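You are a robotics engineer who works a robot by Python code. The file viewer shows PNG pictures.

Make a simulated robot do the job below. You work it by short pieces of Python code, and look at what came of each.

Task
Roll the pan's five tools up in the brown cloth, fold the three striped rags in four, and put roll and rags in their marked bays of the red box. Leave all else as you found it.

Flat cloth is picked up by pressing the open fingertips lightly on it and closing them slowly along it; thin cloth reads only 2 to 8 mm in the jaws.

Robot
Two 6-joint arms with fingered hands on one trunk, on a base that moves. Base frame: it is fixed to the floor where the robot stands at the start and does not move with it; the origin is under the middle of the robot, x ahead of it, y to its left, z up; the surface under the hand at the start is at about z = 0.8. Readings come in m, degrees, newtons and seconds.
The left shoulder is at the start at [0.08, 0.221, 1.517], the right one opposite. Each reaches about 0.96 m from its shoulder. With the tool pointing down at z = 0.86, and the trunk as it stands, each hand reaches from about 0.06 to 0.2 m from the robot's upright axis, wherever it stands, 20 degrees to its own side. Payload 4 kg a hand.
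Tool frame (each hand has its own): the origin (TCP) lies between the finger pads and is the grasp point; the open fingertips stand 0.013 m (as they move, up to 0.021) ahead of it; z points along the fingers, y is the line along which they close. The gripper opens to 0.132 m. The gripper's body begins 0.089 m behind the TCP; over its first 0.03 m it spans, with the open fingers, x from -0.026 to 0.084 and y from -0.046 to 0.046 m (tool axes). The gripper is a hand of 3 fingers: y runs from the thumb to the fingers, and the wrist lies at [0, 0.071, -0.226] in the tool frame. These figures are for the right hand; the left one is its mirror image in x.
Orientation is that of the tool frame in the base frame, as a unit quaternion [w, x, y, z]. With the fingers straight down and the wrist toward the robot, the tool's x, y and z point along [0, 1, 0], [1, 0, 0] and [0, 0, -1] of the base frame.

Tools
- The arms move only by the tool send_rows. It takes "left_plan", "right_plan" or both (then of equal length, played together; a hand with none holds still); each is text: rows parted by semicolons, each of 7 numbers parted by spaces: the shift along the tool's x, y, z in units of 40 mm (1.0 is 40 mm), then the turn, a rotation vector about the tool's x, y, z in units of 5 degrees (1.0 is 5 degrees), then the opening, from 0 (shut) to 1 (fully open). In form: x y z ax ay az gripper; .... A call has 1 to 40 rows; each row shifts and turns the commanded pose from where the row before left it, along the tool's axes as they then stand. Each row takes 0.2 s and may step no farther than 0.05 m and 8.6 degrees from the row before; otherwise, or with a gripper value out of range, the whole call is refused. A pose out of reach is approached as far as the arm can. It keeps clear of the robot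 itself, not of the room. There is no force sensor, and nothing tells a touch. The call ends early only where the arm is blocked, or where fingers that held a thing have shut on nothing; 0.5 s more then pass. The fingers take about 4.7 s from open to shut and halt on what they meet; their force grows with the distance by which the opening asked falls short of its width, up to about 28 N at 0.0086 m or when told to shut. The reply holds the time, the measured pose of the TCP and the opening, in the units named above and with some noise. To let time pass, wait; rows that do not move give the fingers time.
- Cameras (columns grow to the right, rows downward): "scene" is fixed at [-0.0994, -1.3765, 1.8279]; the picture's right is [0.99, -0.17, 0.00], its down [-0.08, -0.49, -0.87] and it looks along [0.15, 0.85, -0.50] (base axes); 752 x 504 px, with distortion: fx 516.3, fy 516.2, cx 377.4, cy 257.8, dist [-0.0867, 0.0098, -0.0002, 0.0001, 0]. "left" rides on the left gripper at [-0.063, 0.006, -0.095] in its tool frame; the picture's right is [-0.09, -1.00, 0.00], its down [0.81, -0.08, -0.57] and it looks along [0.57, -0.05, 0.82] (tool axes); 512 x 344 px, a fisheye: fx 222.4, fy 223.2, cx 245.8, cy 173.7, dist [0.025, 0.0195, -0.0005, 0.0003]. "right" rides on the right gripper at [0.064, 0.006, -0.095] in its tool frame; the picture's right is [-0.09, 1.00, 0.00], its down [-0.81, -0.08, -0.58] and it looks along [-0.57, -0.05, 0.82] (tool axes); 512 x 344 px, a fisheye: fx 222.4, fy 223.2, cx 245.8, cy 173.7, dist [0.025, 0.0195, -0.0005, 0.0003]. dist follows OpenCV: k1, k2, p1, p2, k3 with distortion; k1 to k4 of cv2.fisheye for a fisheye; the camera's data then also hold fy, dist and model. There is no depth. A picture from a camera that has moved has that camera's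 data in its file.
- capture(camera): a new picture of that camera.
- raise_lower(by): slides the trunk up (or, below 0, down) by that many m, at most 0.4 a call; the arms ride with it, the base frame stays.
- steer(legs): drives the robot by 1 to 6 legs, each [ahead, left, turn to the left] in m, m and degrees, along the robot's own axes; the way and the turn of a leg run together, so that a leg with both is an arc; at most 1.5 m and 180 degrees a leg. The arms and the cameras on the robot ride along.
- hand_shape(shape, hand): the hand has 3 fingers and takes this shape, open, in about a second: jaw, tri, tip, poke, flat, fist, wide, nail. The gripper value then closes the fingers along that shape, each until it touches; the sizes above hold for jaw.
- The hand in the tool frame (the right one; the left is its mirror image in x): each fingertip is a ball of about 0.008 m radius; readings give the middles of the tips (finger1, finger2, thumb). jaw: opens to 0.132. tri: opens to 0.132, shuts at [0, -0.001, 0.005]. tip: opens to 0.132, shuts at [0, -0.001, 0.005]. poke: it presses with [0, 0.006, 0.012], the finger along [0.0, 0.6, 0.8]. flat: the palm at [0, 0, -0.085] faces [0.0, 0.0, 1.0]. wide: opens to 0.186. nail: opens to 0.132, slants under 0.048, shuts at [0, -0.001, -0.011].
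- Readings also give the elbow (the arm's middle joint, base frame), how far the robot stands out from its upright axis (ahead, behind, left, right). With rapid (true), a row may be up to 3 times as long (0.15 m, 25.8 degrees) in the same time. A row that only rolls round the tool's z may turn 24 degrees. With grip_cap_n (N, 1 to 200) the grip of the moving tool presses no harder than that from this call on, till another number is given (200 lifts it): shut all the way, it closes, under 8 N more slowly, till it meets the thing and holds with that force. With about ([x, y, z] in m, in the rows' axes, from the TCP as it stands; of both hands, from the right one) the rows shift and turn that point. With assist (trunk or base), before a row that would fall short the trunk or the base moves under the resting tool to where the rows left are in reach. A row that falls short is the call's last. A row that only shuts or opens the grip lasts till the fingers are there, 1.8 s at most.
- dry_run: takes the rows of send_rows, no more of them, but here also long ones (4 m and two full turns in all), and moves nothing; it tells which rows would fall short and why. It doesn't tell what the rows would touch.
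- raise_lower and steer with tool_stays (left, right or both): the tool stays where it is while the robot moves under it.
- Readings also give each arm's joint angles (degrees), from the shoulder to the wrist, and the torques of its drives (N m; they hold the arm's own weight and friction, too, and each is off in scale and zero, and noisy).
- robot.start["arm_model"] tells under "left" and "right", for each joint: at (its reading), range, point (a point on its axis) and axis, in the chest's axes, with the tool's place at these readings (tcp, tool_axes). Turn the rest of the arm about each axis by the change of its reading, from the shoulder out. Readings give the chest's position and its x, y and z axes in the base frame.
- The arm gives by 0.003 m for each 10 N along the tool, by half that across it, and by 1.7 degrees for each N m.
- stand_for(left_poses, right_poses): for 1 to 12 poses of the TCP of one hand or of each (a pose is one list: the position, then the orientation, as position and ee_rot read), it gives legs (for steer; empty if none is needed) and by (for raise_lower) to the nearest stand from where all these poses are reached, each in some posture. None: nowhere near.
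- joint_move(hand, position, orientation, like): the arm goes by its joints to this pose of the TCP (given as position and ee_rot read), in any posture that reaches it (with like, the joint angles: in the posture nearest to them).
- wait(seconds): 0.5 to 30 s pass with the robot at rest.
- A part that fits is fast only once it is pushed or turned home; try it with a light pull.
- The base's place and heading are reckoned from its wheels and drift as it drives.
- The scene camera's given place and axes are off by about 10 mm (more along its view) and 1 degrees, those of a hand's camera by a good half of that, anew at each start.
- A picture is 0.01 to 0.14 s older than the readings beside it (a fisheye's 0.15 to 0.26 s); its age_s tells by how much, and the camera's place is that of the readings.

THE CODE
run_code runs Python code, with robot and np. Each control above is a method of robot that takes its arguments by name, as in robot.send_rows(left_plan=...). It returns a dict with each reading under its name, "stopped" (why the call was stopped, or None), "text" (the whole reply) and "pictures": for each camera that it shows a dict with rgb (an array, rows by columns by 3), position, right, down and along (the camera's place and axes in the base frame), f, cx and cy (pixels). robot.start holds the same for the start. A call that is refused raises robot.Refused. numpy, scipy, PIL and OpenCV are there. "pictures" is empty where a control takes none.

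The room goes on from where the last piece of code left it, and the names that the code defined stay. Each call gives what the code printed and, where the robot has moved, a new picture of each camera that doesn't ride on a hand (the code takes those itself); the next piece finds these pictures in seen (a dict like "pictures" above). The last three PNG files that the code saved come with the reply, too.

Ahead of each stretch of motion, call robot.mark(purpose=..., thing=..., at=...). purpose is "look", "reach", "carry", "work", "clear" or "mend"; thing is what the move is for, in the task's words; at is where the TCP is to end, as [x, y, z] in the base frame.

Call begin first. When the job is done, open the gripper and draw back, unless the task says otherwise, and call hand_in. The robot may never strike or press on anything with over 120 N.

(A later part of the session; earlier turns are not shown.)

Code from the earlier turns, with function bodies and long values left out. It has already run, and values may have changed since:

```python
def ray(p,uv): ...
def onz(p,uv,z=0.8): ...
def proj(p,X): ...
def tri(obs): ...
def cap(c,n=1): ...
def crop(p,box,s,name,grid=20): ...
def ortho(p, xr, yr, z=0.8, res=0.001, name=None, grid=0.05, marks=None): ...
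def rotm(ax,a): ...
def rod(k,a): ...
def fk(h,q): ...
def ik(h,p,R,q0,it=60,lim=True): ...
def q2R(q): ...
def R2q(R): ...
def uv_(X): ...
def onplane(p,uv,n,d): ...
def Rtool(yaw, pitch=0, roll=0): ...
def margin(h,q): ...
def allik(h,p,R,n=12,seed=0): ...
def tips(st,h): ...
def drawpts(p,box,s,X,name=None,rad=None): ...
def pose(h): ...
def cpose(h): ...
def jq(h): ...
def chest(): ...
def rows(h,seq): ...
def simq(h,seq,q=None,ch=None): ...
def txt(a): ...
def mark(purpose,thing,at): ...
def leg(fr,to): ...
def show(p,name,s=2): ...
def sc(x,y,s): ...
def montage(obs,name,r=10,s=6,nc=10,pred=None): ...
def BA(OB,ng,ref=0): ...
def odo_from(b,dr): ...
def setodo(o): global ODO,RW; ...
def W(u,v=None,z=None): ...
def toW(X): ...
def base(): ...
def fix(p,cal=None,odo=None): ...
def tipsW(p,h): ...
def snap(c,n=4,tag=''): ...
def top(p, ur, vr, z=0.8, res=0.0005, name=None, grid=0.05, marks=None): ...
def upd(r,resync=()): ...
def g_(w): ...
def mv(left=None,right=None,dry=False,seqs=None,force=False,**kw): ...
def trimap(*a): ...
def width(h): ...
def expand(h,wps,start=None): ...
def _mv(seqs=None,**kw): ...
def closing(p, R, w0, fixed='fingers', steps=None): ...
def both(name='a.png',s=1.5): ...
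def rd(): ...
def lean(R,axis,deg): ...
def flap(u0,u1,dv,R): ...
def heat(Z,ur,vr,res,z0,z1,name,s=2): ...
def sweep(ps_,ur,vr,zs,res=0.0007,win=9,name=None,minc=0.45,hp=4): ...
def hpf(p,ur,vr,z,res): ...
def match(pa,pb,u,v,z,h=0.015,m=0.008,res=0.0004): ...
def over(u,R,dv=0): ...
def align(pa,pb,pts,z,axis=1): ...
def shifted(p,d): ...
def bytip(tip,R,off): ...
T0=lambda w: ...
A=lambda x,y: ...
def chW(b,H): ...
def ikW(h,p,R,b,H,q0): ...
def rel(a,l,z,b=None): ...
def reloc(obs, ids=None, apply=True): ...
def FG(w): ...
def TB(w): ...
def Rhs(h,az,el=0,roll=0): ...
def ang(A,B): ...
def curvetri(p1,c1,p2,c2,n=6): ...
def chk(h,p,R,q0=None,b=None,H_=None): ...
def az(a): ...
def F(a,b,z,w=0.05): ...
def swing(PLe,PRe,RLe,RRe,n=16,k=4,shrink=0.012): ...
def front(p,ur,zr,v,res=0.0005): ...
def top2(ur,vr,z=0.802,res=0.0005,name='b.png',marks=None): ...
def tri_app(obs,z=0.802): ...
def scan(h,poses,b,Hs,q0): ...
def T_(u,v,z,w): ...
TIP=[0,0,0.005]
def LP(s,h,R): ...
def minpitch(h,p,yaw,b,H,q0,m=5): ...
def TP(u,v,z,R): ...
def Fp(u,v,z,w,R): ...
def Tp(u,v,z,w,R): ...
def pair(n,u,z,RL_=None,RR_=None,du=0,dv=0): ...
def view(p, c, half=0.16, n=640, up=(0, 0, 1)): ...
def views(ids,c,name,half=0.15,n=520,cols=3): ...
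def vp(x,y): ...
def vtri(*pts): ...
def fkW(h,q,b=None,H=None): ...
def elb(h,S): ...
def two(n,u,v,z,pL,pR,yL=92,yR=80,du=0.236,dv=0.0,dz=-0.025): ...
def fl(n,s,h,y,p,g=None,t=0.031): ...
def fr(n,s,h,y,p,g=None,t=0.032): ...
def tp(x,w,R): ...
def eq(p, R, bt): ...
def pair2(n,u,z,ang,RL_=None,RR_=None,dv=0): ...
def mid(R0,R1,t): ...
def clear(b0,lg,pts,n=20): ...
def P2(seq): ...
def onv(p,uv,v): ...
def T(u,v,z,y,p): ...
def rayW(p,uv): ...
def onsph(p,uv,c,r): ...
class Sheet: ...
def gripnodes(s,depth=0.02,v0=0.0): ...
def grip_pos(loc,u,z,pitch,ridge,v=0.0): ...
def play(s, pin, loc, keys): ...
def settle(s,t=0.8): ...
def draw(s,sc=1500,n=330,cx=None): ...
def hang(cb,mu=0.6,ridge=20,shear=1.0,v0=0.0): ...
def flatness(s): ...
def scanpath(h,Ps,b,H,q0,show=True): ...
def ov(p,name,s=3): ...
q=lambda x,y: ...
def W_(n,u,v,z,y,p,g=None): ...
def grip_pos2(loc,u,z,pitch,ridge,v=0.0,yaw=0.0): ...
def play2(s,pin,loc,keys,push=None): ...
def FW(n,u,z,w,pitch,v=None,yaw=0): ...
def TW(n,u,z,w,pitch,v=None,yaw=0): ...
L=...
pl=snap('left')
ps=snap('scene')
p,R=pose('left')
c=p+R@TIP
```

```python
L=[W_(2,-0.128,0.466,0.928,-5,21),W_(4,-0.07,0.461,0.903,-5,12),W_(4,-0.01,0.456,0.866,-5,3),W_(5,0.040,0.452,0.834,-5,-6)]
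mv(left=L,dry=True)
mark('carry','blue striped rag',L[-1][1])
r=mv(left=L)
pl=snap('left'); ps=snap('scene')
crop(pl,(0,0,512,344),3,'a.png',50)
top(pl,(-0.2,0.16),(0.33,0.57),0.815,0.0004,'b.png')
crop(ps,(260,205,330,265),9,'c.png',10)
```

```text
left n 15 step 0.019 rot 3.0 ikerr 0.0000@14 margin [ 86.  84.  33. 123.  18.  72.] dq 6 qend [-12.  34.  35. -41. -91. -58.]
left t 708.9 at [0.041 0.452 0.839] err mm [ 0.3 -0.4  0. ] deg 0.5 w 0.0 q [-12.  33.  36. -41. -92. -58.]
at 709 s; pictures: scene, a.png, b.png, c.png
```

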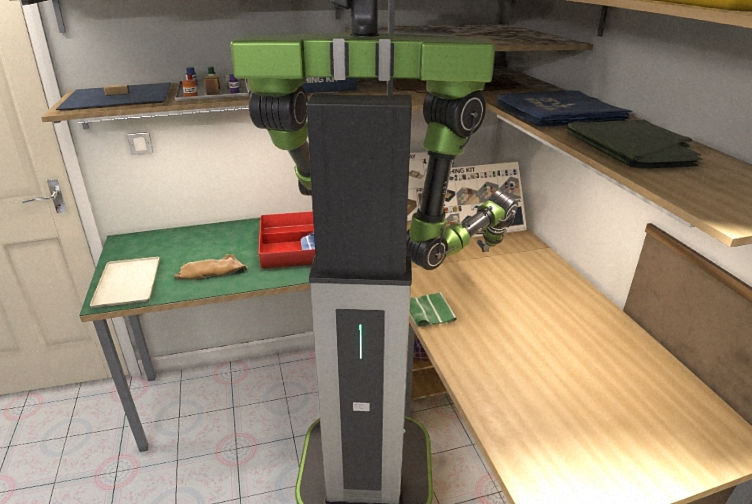

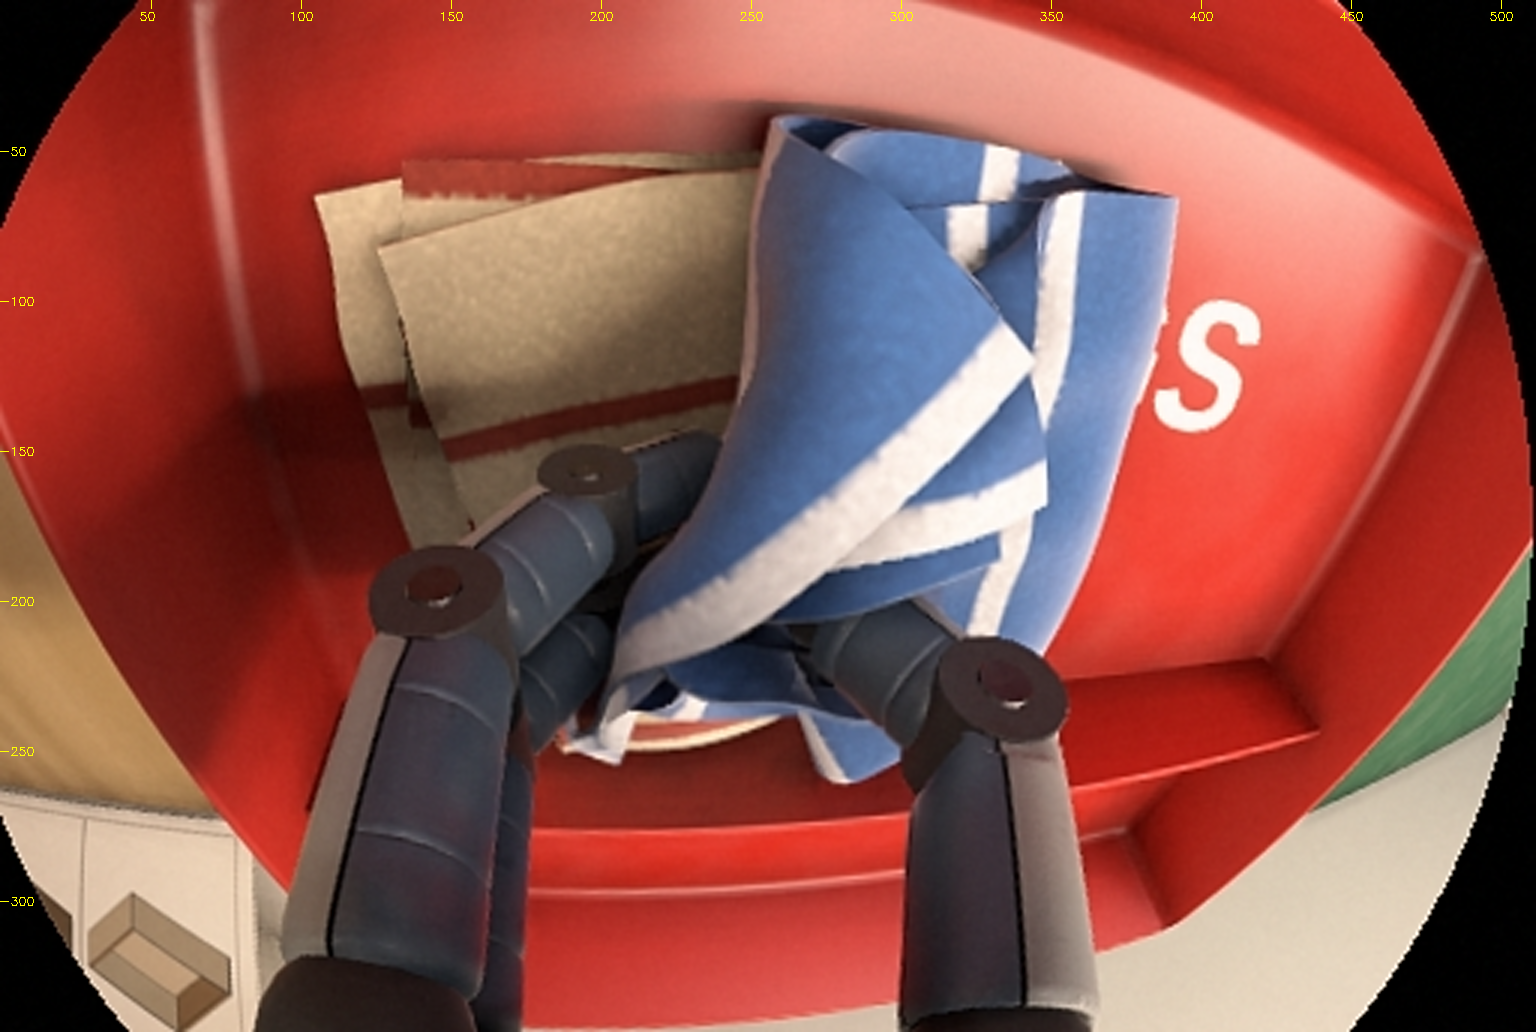

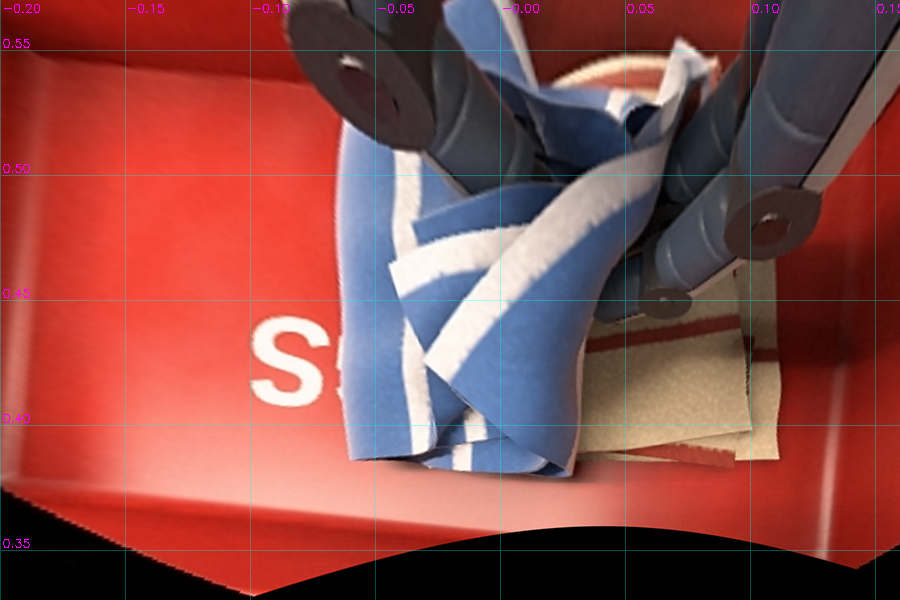

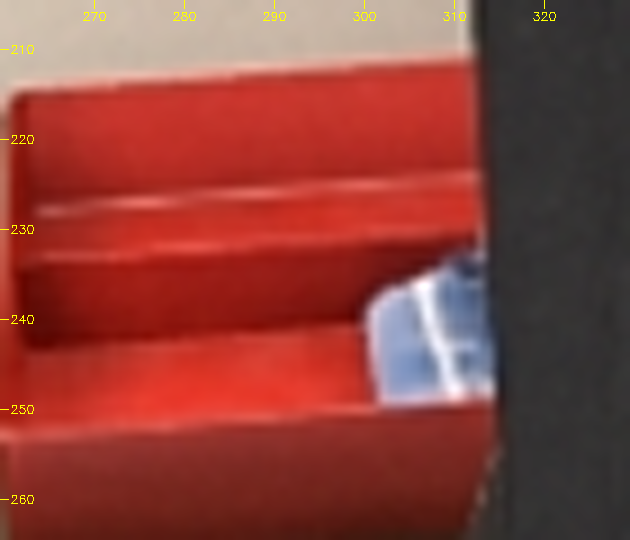

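```python
p,R=cpose('left'); th=p+R@np.array(TB(0)); print(th)
L=[TW(4,th[0],th[2],0.024,4,th[1],-5),TW(3,0.052,0.833,0.024,15,0.428,-5),TW(4,0.074,0.831,0.024,26,0.396,-5),TW(4,0.045,0.905,0.024,24,0.445,-5)]
for n,p,R,g in L: print((p+R@np.array([-0.028,0.062,-0.04])).round(3),(p+R@np.array([-0.084,-0.02,-0.089])).round(3),(p+R@np.array([-0.012,-0.062,-0.035])).round(3))
mv(left=L,dry=True)
```

```text
[0.031 0.453 0.836]
[0.108 0.418 0.886] [0.018 0.37  0.929] [-0.013  0.445  0.872]
[0.118 0.394 0.897] [0.022 0.346 0.923] [0.001 0.42  0.86 ]
[0.127 0.363 0.907] [0.027 0.316 0.915] [0.019 0.389 0.848]
[0.1   0.412 0.979] [0.001 0.365 0.99 ] [-0.009  0.438  0.924]
left n 15 step 0.031 rot 3.7 ikerr 0.0000@5 margin [ 96.  81.  37. 125.  17.  95.] dq 5 qend [ -2.  19.  75. -16. -98. -77.]
at 709 s; pictures: scene
```

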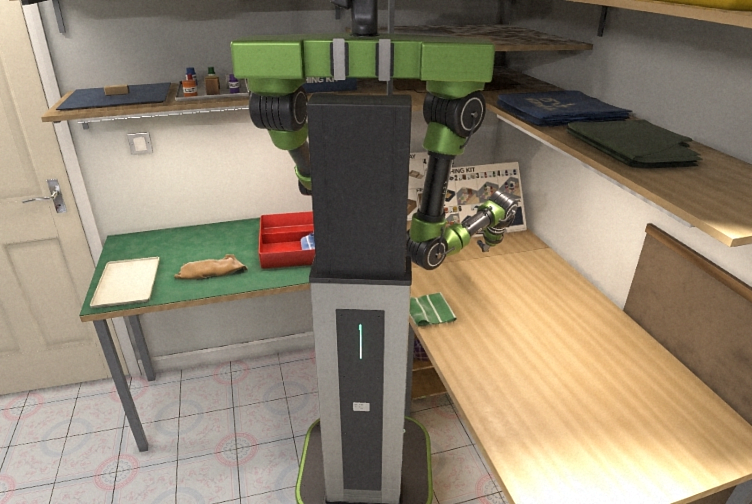

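```python
mark('work','blue striped rag',L[2][1])
try: r=mv(left=L)
except RuntimeError as e: print(e)
pl=snap('left'); ps=snap('scene')
crop(pl,(0,0,512,344),3,'a.png',50)
top(pl,(-0.2,0.16),(0.33,0.57),0.815,0.0004,'b.png')
```

```text
left t 712.7 at [0.063 0.443 0.917] err mm [ 0.  -0.1 -0.1] deg 0.3 w 0.0242 q [ -2.  19.  76. -16. -98. -77.]
at 713 s; pictures: scene, a.png, b.png
```

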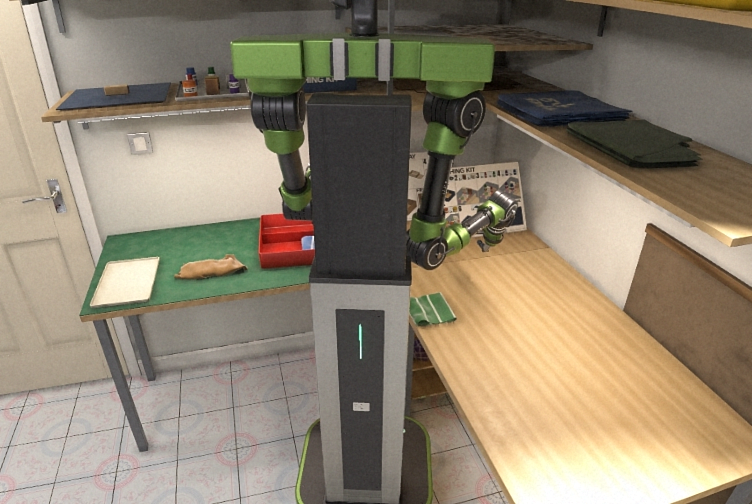

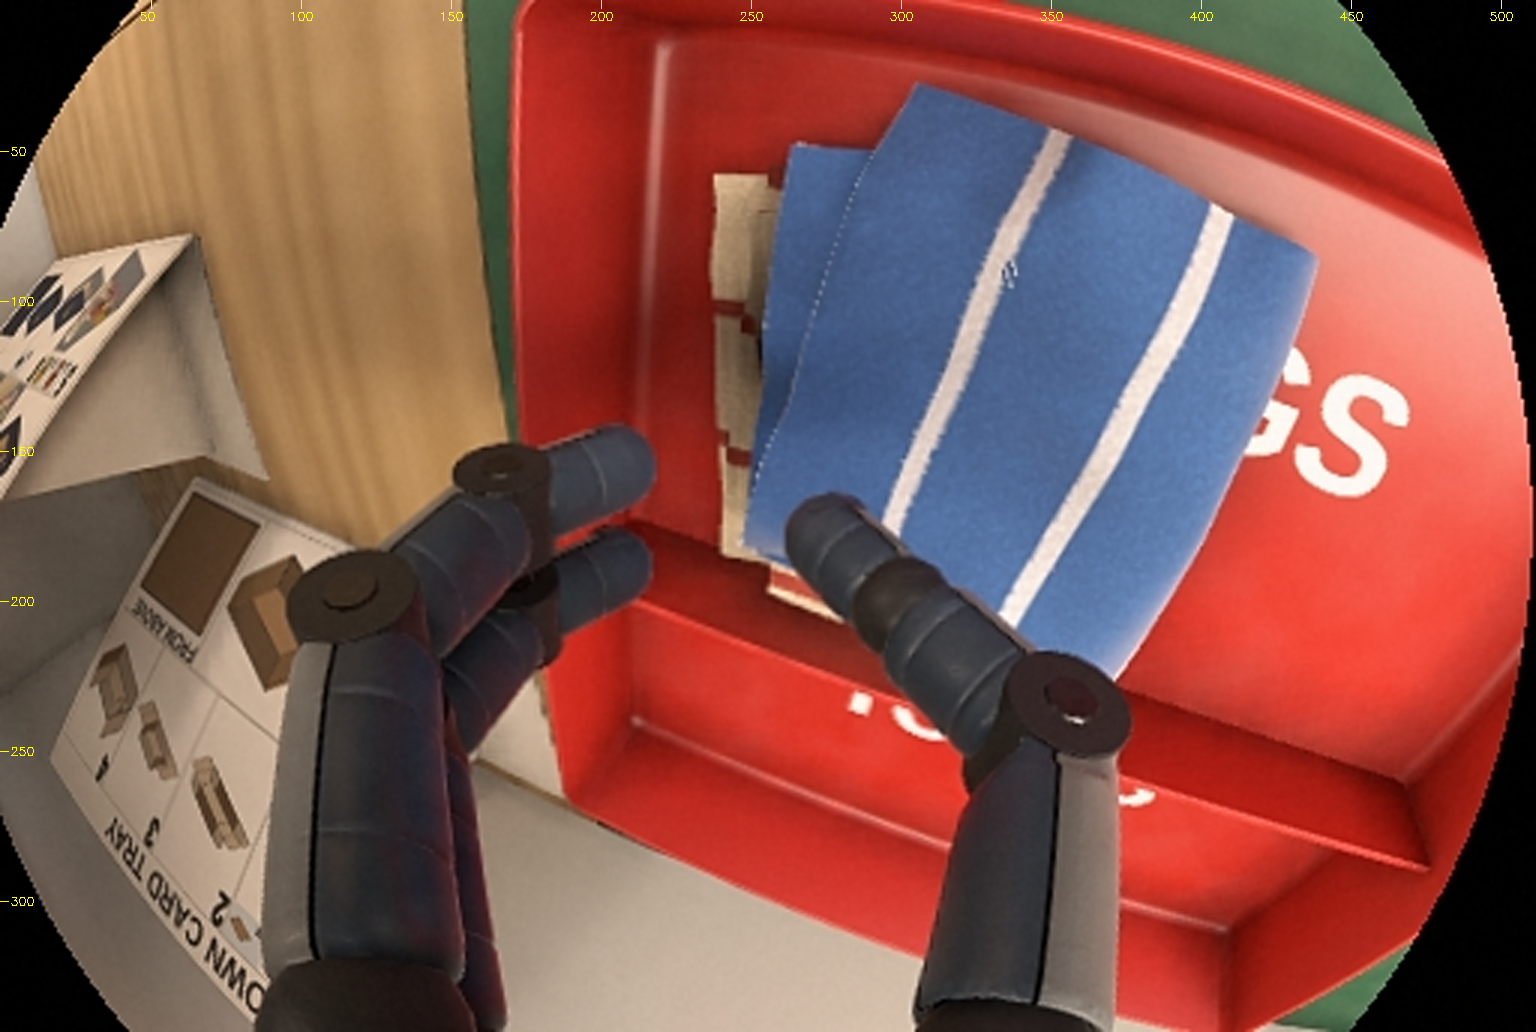

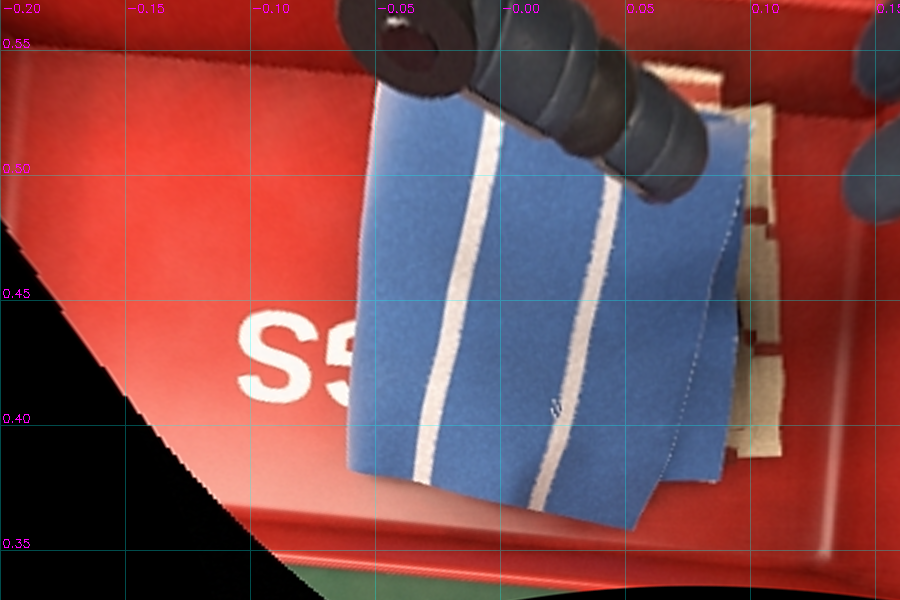

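```python
vv=-0.04
L=[W_(2,0.085,0.39,0.935,-3,29,g_(0.03)),W_(6,0.18,0.16,0.905,0,40,g_(0.0435)),TW(5,0.195,0.835,0.0435,42)]
Lg=L+[TW(3,0.2185,0.787,0.0435,28),FW(2,0.274,0.8092,0.0435,24),FW(4,0.2425,0.8092,0.025,40),TW(4,0.22,0.807,0.0,57),W_(3,0.245,-0.04,0.868,0,57),W_(4,0.258,-0.03,0.955,0,60),W_(5,0.22,0.15,1.01,-2,64)]
mv(left=Lg,dry=True)
```

```text
left n 38 step 0.054 rot 4.7 ikerr 0.0001@9 margin [ 31.  41.  24. 146.  11.  96.] dq 13 qend [-26. -19. 121.  18. -86. -47.]
at 713 s; pictures: scene
```

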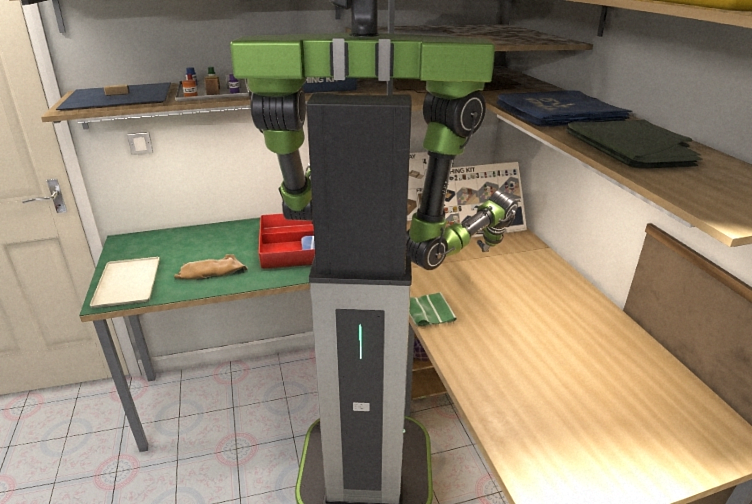

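```python
L=[W_(2,0.085,0.39,0.935,-3,29,g_(0.03)),W_(6,0.18,0.16,0.905,0,40,g_(0.0435)),TW(6,0.195,0.835,0.0435,42)]
mark('reach','green striped rag',L[-1][1])
r=mv(left=L)
print([l for l in r['text'].split('\n') if 'elbow' in l.lower()][:4])
pl=snap('left'); ps=snap('scene')
crop(pl,(0,0,512,344),3,'a.png',50)
top(pl,(0.14,0.42),(-0.16,0.10),0.804,0.0003,'b.png')
```

```text
left t 716.1 at [ 0.215 -0.04   0.859] err mm [-0.  -0.3  0.7] deg 0.3 w 0.0433 q [-76. -19. 104.  -0. -84.   3.]
['left_elbow: [-0.202, -0.044, 1.141]', 'right_elbow: [0.24, -0.198, 1.139]']
at 716 s; pictures: scene, a.png, b.png
```

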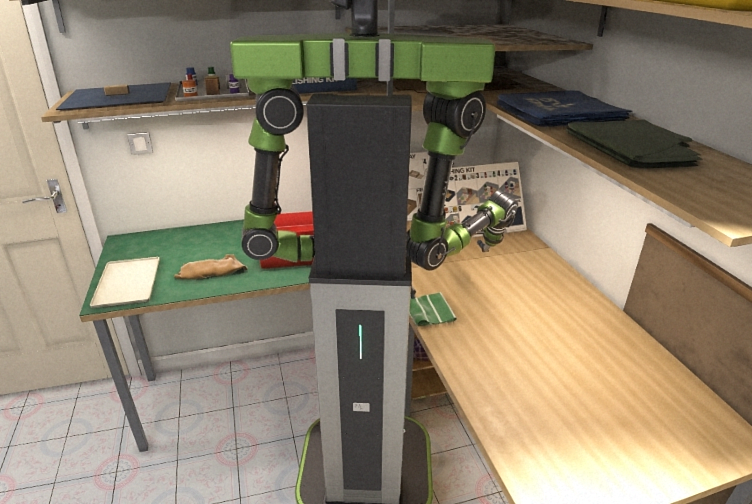

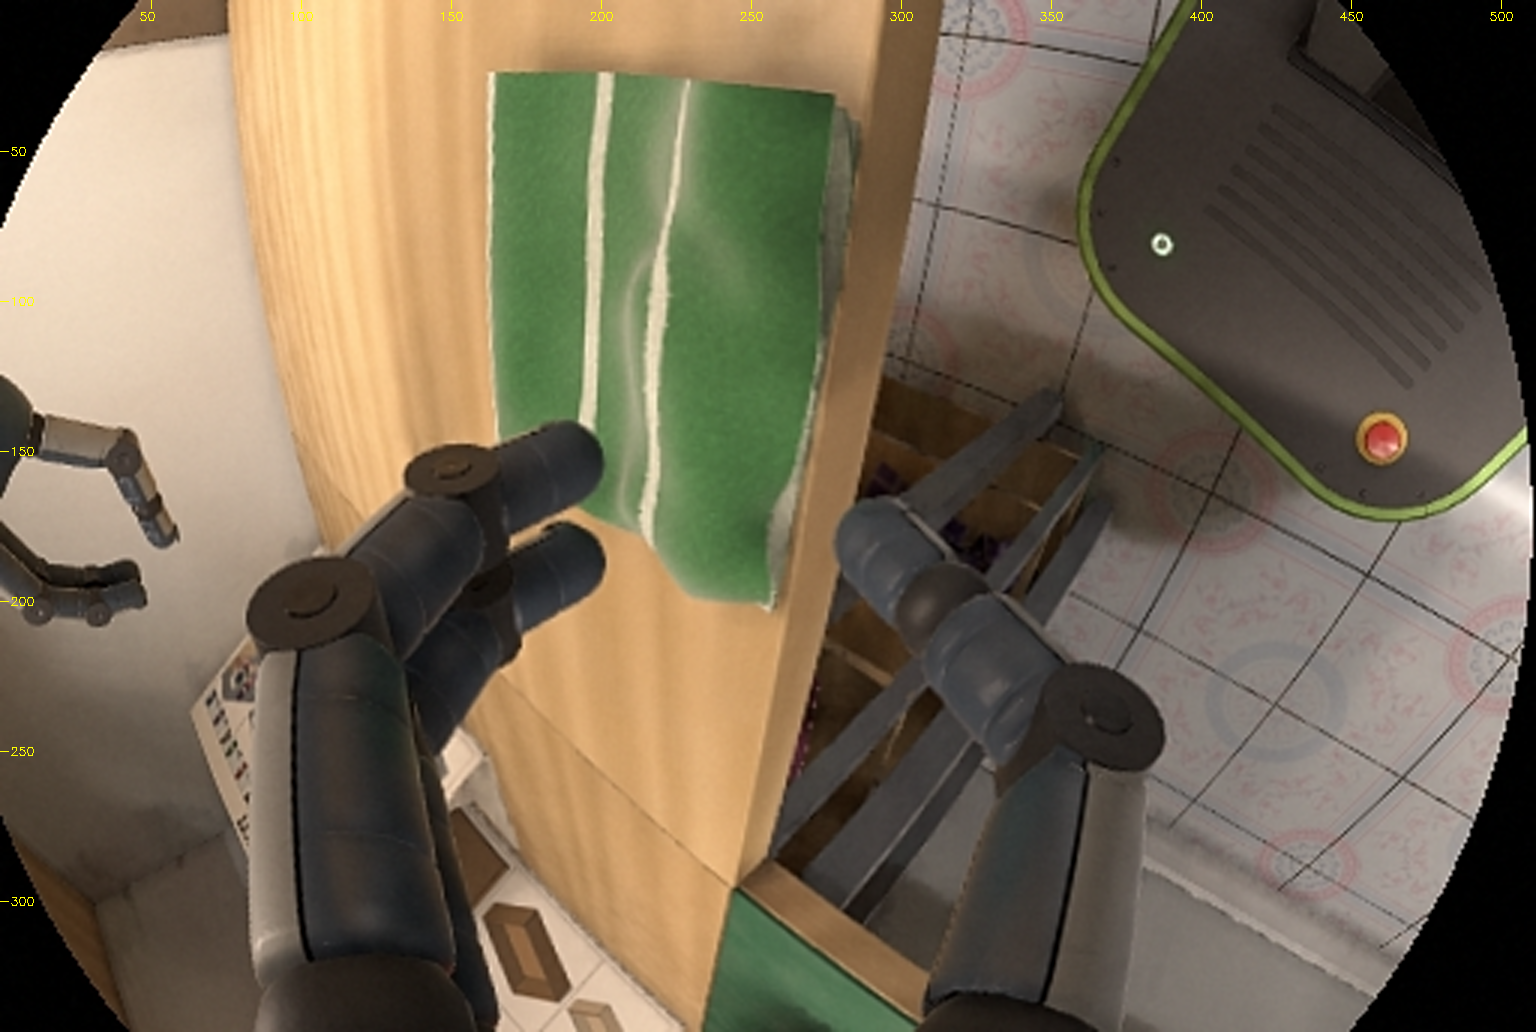

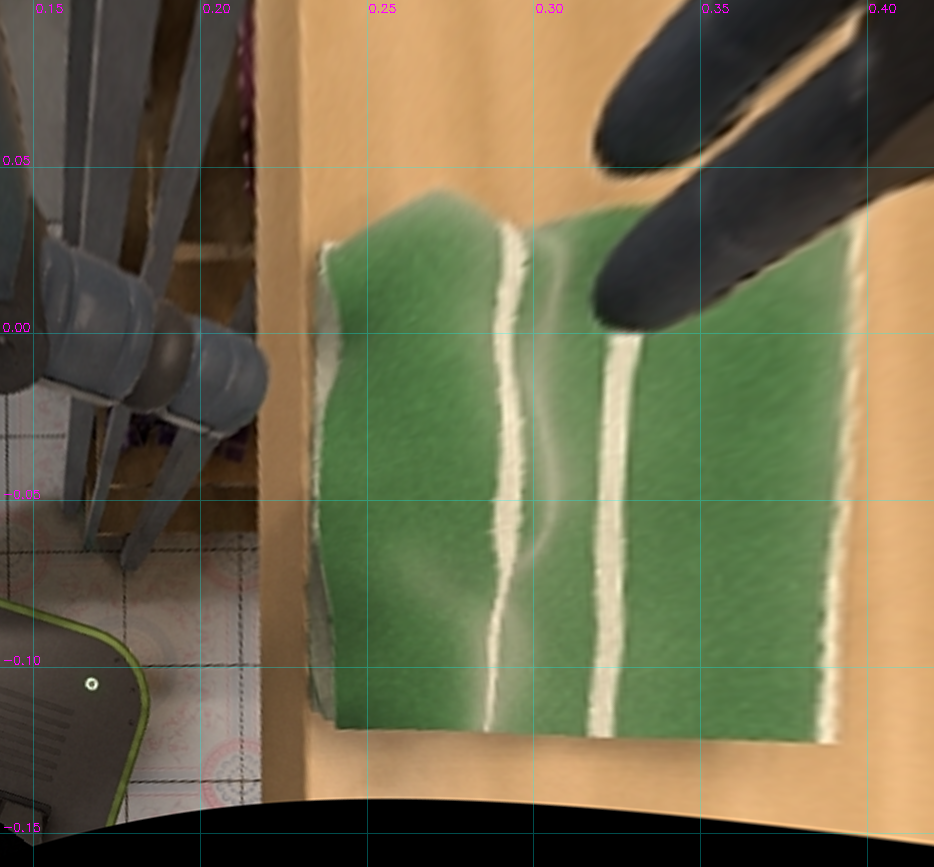

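```python
vv=-0.043
L=[TW(3,0.205,0.797,0.0435,32),TW(2,0.219,0.787,0.0435,28),FW(2,0.2745,0.8092,0.0435,24),FW(7,0.244,0.8092,0.027,41)]
mark('reach','green striped rag',L[-1][1])
r=mv(left=L); rd()
pl=snap('left'); ps=snap('scene')
crop(pl,(100,0,420,300),4,'a.png',20)
crop(ps,(390,270,470,340),8,'b.png',20)
```

```text
left t 719.6 at [ 0.226 -0.044  0.801] err mm [ 1.2 -0.7  2.3] deg 0.1 w 0.023 q [-76. -15.  91.  -0. -75.   4.]
left tipsW [[0.2436, -0.0563, 0.8106], [0.2445, -0.0313, 0.8102], [0.2169, -0.0439, 0.7892]] tool [[-0.0125, 0.0197, 0.0047], [0.0125, 0.0201, 0.0055], [-0.0002, -0.0145, 0.0033]] tq [-0.2, 1.93, -0.46, 5.68, -0.02, -0.2, 0.0]
right tipsW [[0.5231, 0.1135, 0.9926], [0.5479, 0.1124, 0.9921], [0.5342, 0.0913, 0.9626]] tool [[0.0121, 0.0182, 0.0044], [-0.0127, 0.018, 0.005], [-0.0003, -0.0187, 0.004]] tq [2.97, 4.45, 0.02, 6.26, -0.02, -0.01, 0.03]
at 720 s; pictures: scene, a.png, b.png
```

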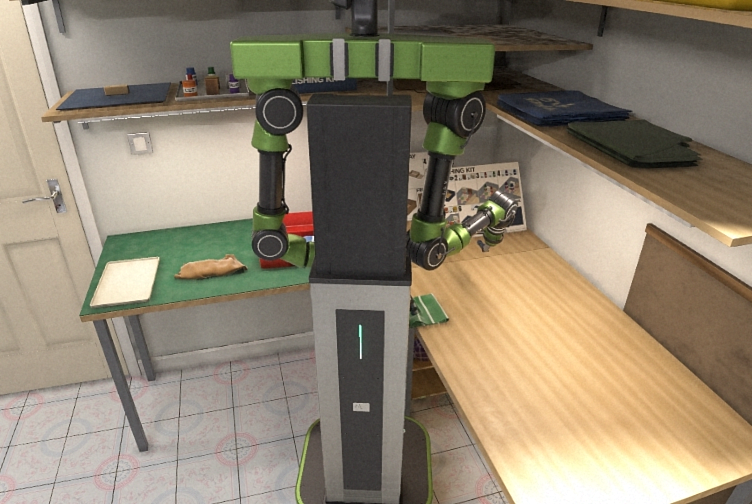

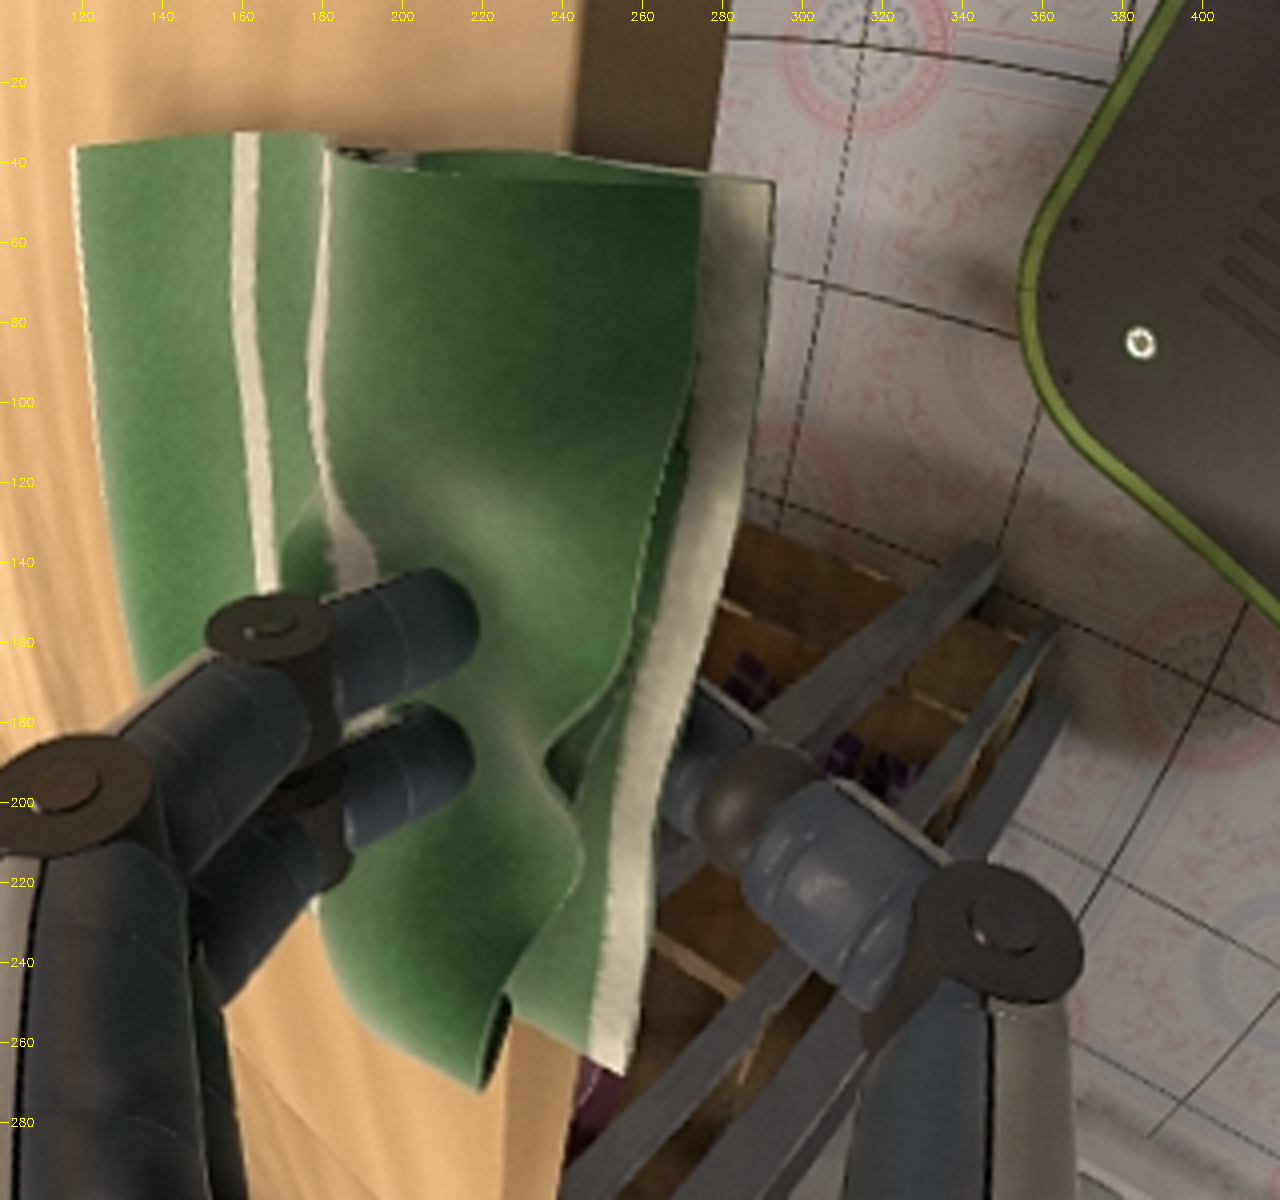

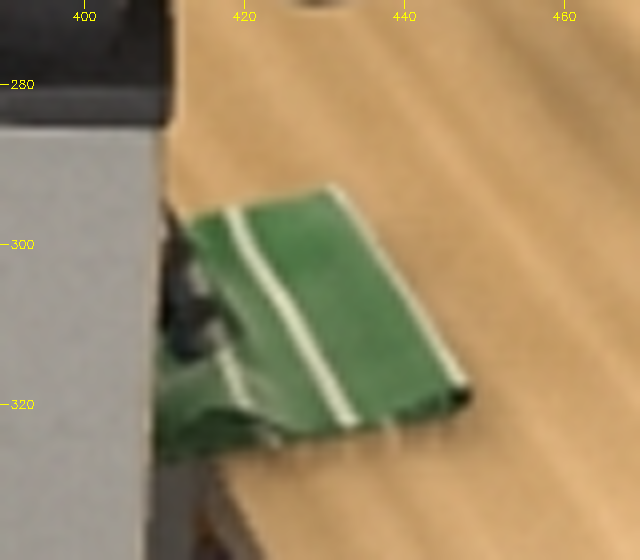

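```python
print(onz(pl,(258,155),0.803),onz(pl,(243,186),0.806),onz(pl,(244,215),0.803),onz(pl,(275,150),0.798),onz(pl,(265,200),0.799),onz(pl,(244,30),0.799),onz(pl,(226,280),0.799))
```

```text
[[ 0.214 -0.067  0.803]] [[ 0.218 -0.048  0.806]] [[ 0.217 -0.025  0.803]] [[ 0.208 -0.07   0.798]] [[ 0.208 -0.04   0.799]] [[ 0.232 -0.119  0.799]] [[0.231 0.08  0.799]]
at 720 s; pictures: none, as the robot has not moved
```

```python
L=[FW(3,0.2345,0.8092,0.022,47),TW(3,0.2175,0.797,0.018,54),TW(2,0.2205,0.803,0.013,57),TW(4,0.221,0.807,0.0,57),(2,None,None,None)]
for n,p,R,g in L[:4]: print(p+R@np.array(TB(g*0.132)),p+R@np.array(FG(g*0.132)))
mark('reach','green striped rag',L[3][1])
r=mv(left=L,grip_cap_n=24); rd()
pl=snap('left')
crop(pl,(120,20,380,300),4,'a.png',20)
```

```text
[ 0.207 -0.043  0.781] [ 0.234 -0.043  0.809]
[ 0.217 -0.043  0.797] [ 0.239 -0.043  0.825]
[ 0.221 -0.043  0.803] [ 0.238 -0.043  0.828]
[ 0.221 -0.043  0.807] [ 0.231 -0.043  0.821]
left t 723.1 at [ 0.223 -0.044  0.818] err mm [-0.  -0.5  1.3] deg 0.4 w 0.009 q [-77. -22.  93.  -1. -55.   5.]
left tipsW [[0.232, -0.0558, 0.825], [0.2305, -0.0318, 0.8239], [0.22, -0.0434, 0.8111]] tool [[-0.0123, 0.011, 0.0041], [0.0117, 0.0093, 0.0034], [0.0001, -0.0071, 0.0017]] tq [-0.01, 1.08, -0.45, 7.34, -0.04, 0.43, 0.0]
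right tipsW [[0.523, 0.1136, 0.9927], [0.5478, 0.1124, 0.9922], [0.5341, 0.0913, 0.9627]] tool [[0.0121, 0.0182, 0.0044], [-0.0127, 0.018, 0.005], [-0.0003, -0.0187, 0.004]] tq [3.26, 4.21, 0.26, 6.47, 0.03, -0.03, -0.01]
at 723 s; pictures: scene, a.png
```

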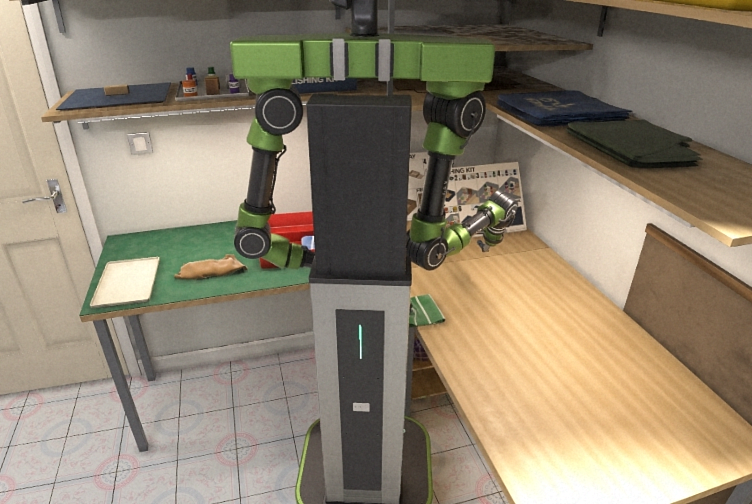

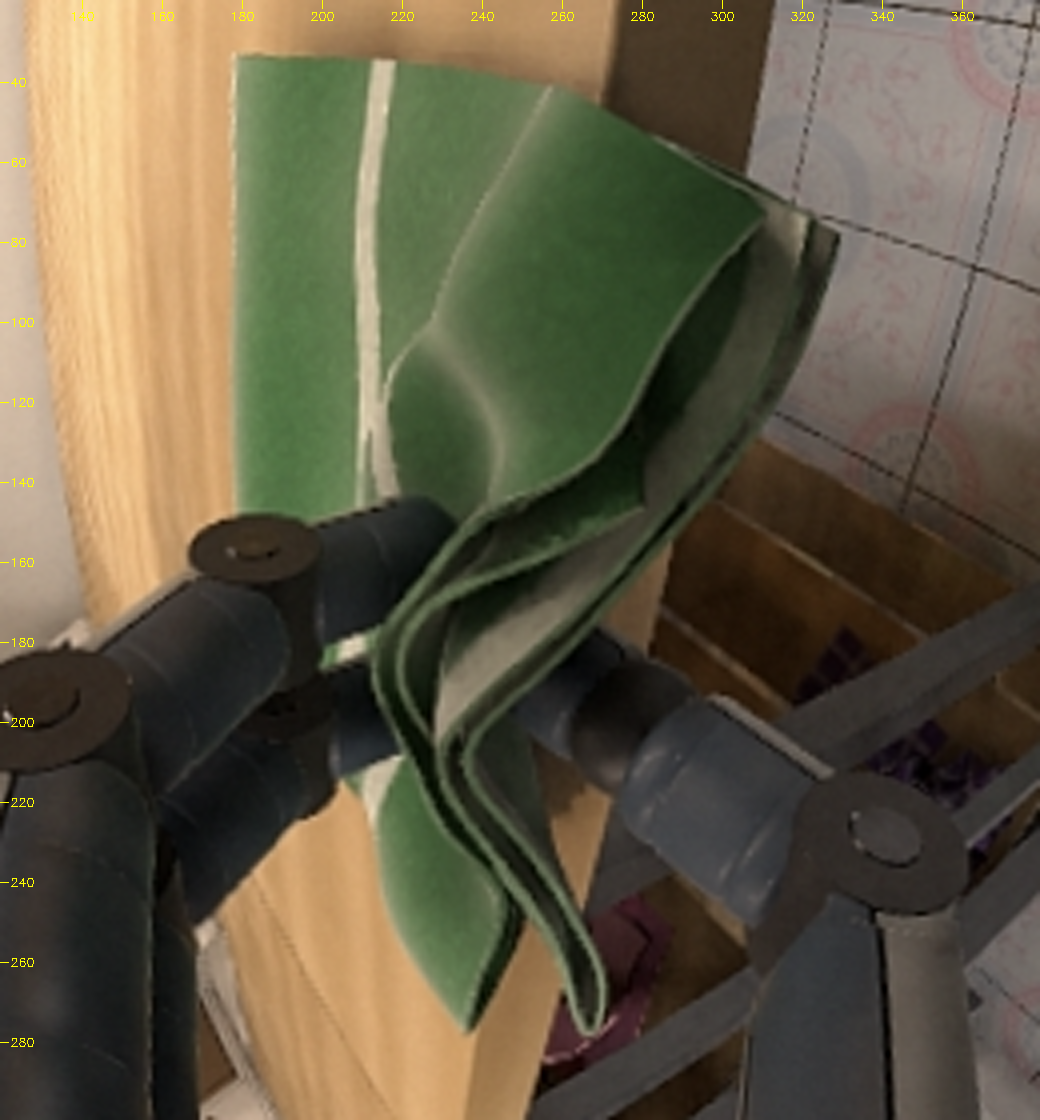

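```python
L=[W_(4,0.245,-0.043,0.868,0,57),W_(4,0.258,-0.025,0.955,0,60),W_(5,0.235,0.15,1.01,-1,64),W_(4,0.17,0.30,1.04,-3,65),W_(4,0.05,0.40,1.045,-5,62),W_(6,-0.115,0.461,1.02,-5,51),W_(5,-0.14,0.466,0.962,-5,28)]
mv(left=L,dry=True)
```

```text
left n 32 step 0.045 rot 4.6 ikerr 0.0001@0 margin [ 31.  42.  26. 140.   6.  67.] dq 11 qend [  23.   19.   82.  -12.  -99. -103.]
at 723 s; pictures: scene
```

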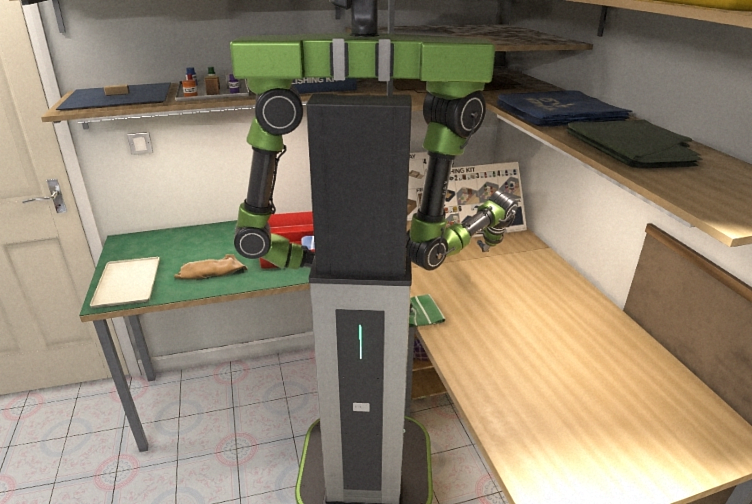

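```python
mark('carry','green striped rag',L[-1][1])
r=mv(left=L)
pl=snap('left'); ps=snap('scene')
crop(pl,(0,0,512,344),3,'a.png',50)
crop(ps,(240,195,330,275),9,'b.png',10)
```

```text
left t 730.1 at [-0.142  0.467  0.967] err mm [0.1 0.8 0.5] deg 0.4 w 0.009 q [  23.   19.   83.  -12. -100. -103.]
at 730 s; pictures: scene, a.png, b.png
```

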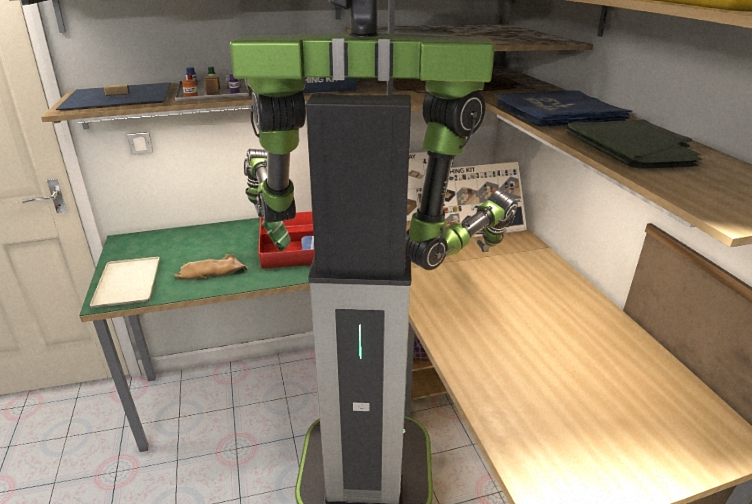

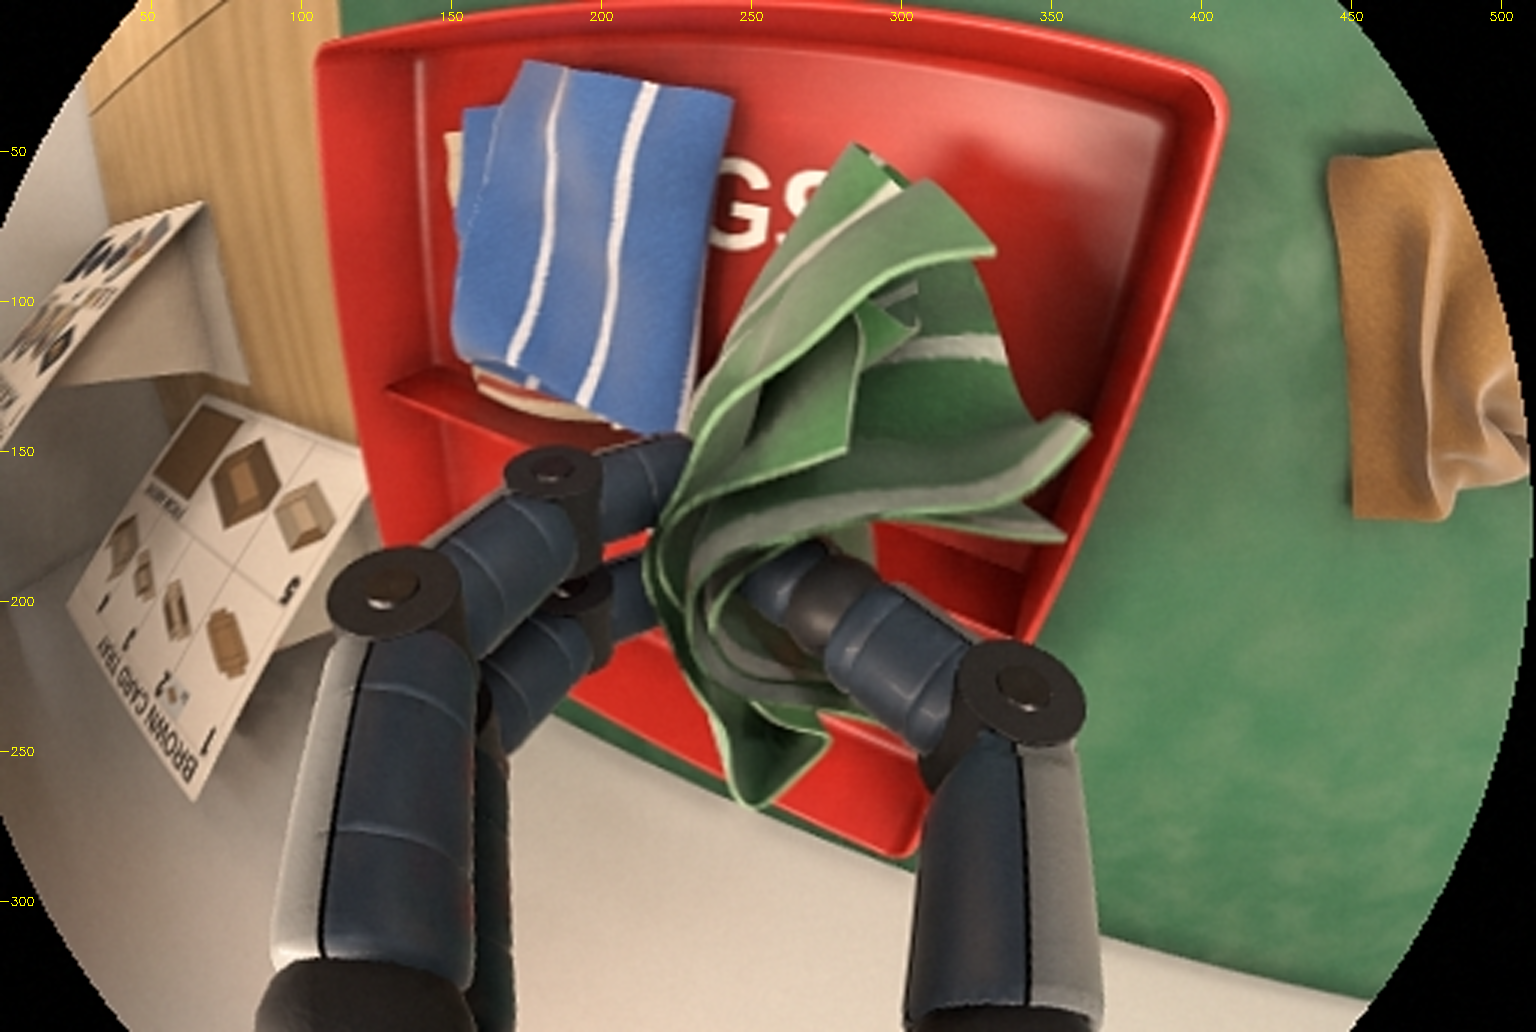

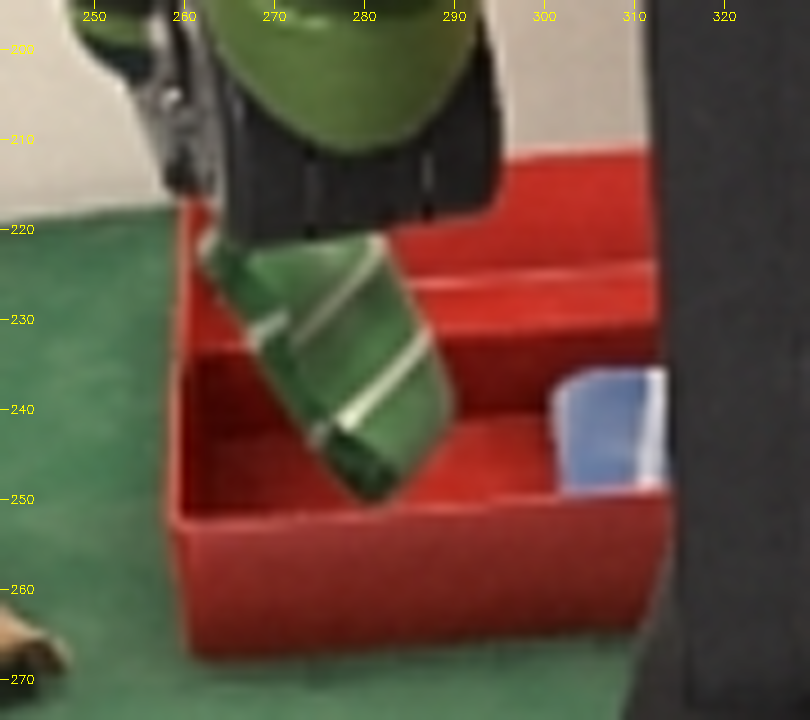

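```python
L=[W_(2,-0.133,0.466,0.935,-5,21),W_(4,-0.075,0.461,0.911,-5,11),W_(4,-0.02,0.456,0.877,-5,1),W_(5,0.030,0.452,0.845,-5,-10)]
mv(left=L,dry=True)
mark('carry','green striped rag',L[-1][1])
r=mv(left=L)
pl=snap('left'); ps=snap('scene')
crop(pl,(0,0,512,344),3,'a.png',50)
top(pl,(-0.2,0.16),(0.33,0.57),0.822,0.0004,'b.png')
crop(ps,(260,205,330,265),9,'c.png',10)
```

```text
left n 15 step 0.018 rot 3.5 ikerr 0.0001@14 margin [ 86.  84.  34. 120.  17.  71.] dq 6 qend [-13.  33.  36. -44. -95. -58.]
left t 734.4 at [0.031 0.452 0.85 ] err mm [0.2 0.3 0.3] deg 0.3 w 0.0086 q [-13.  33.  38. -44. -95. -59.]
at 734 s; pictures: scene, a.png, b.png, c.png
```

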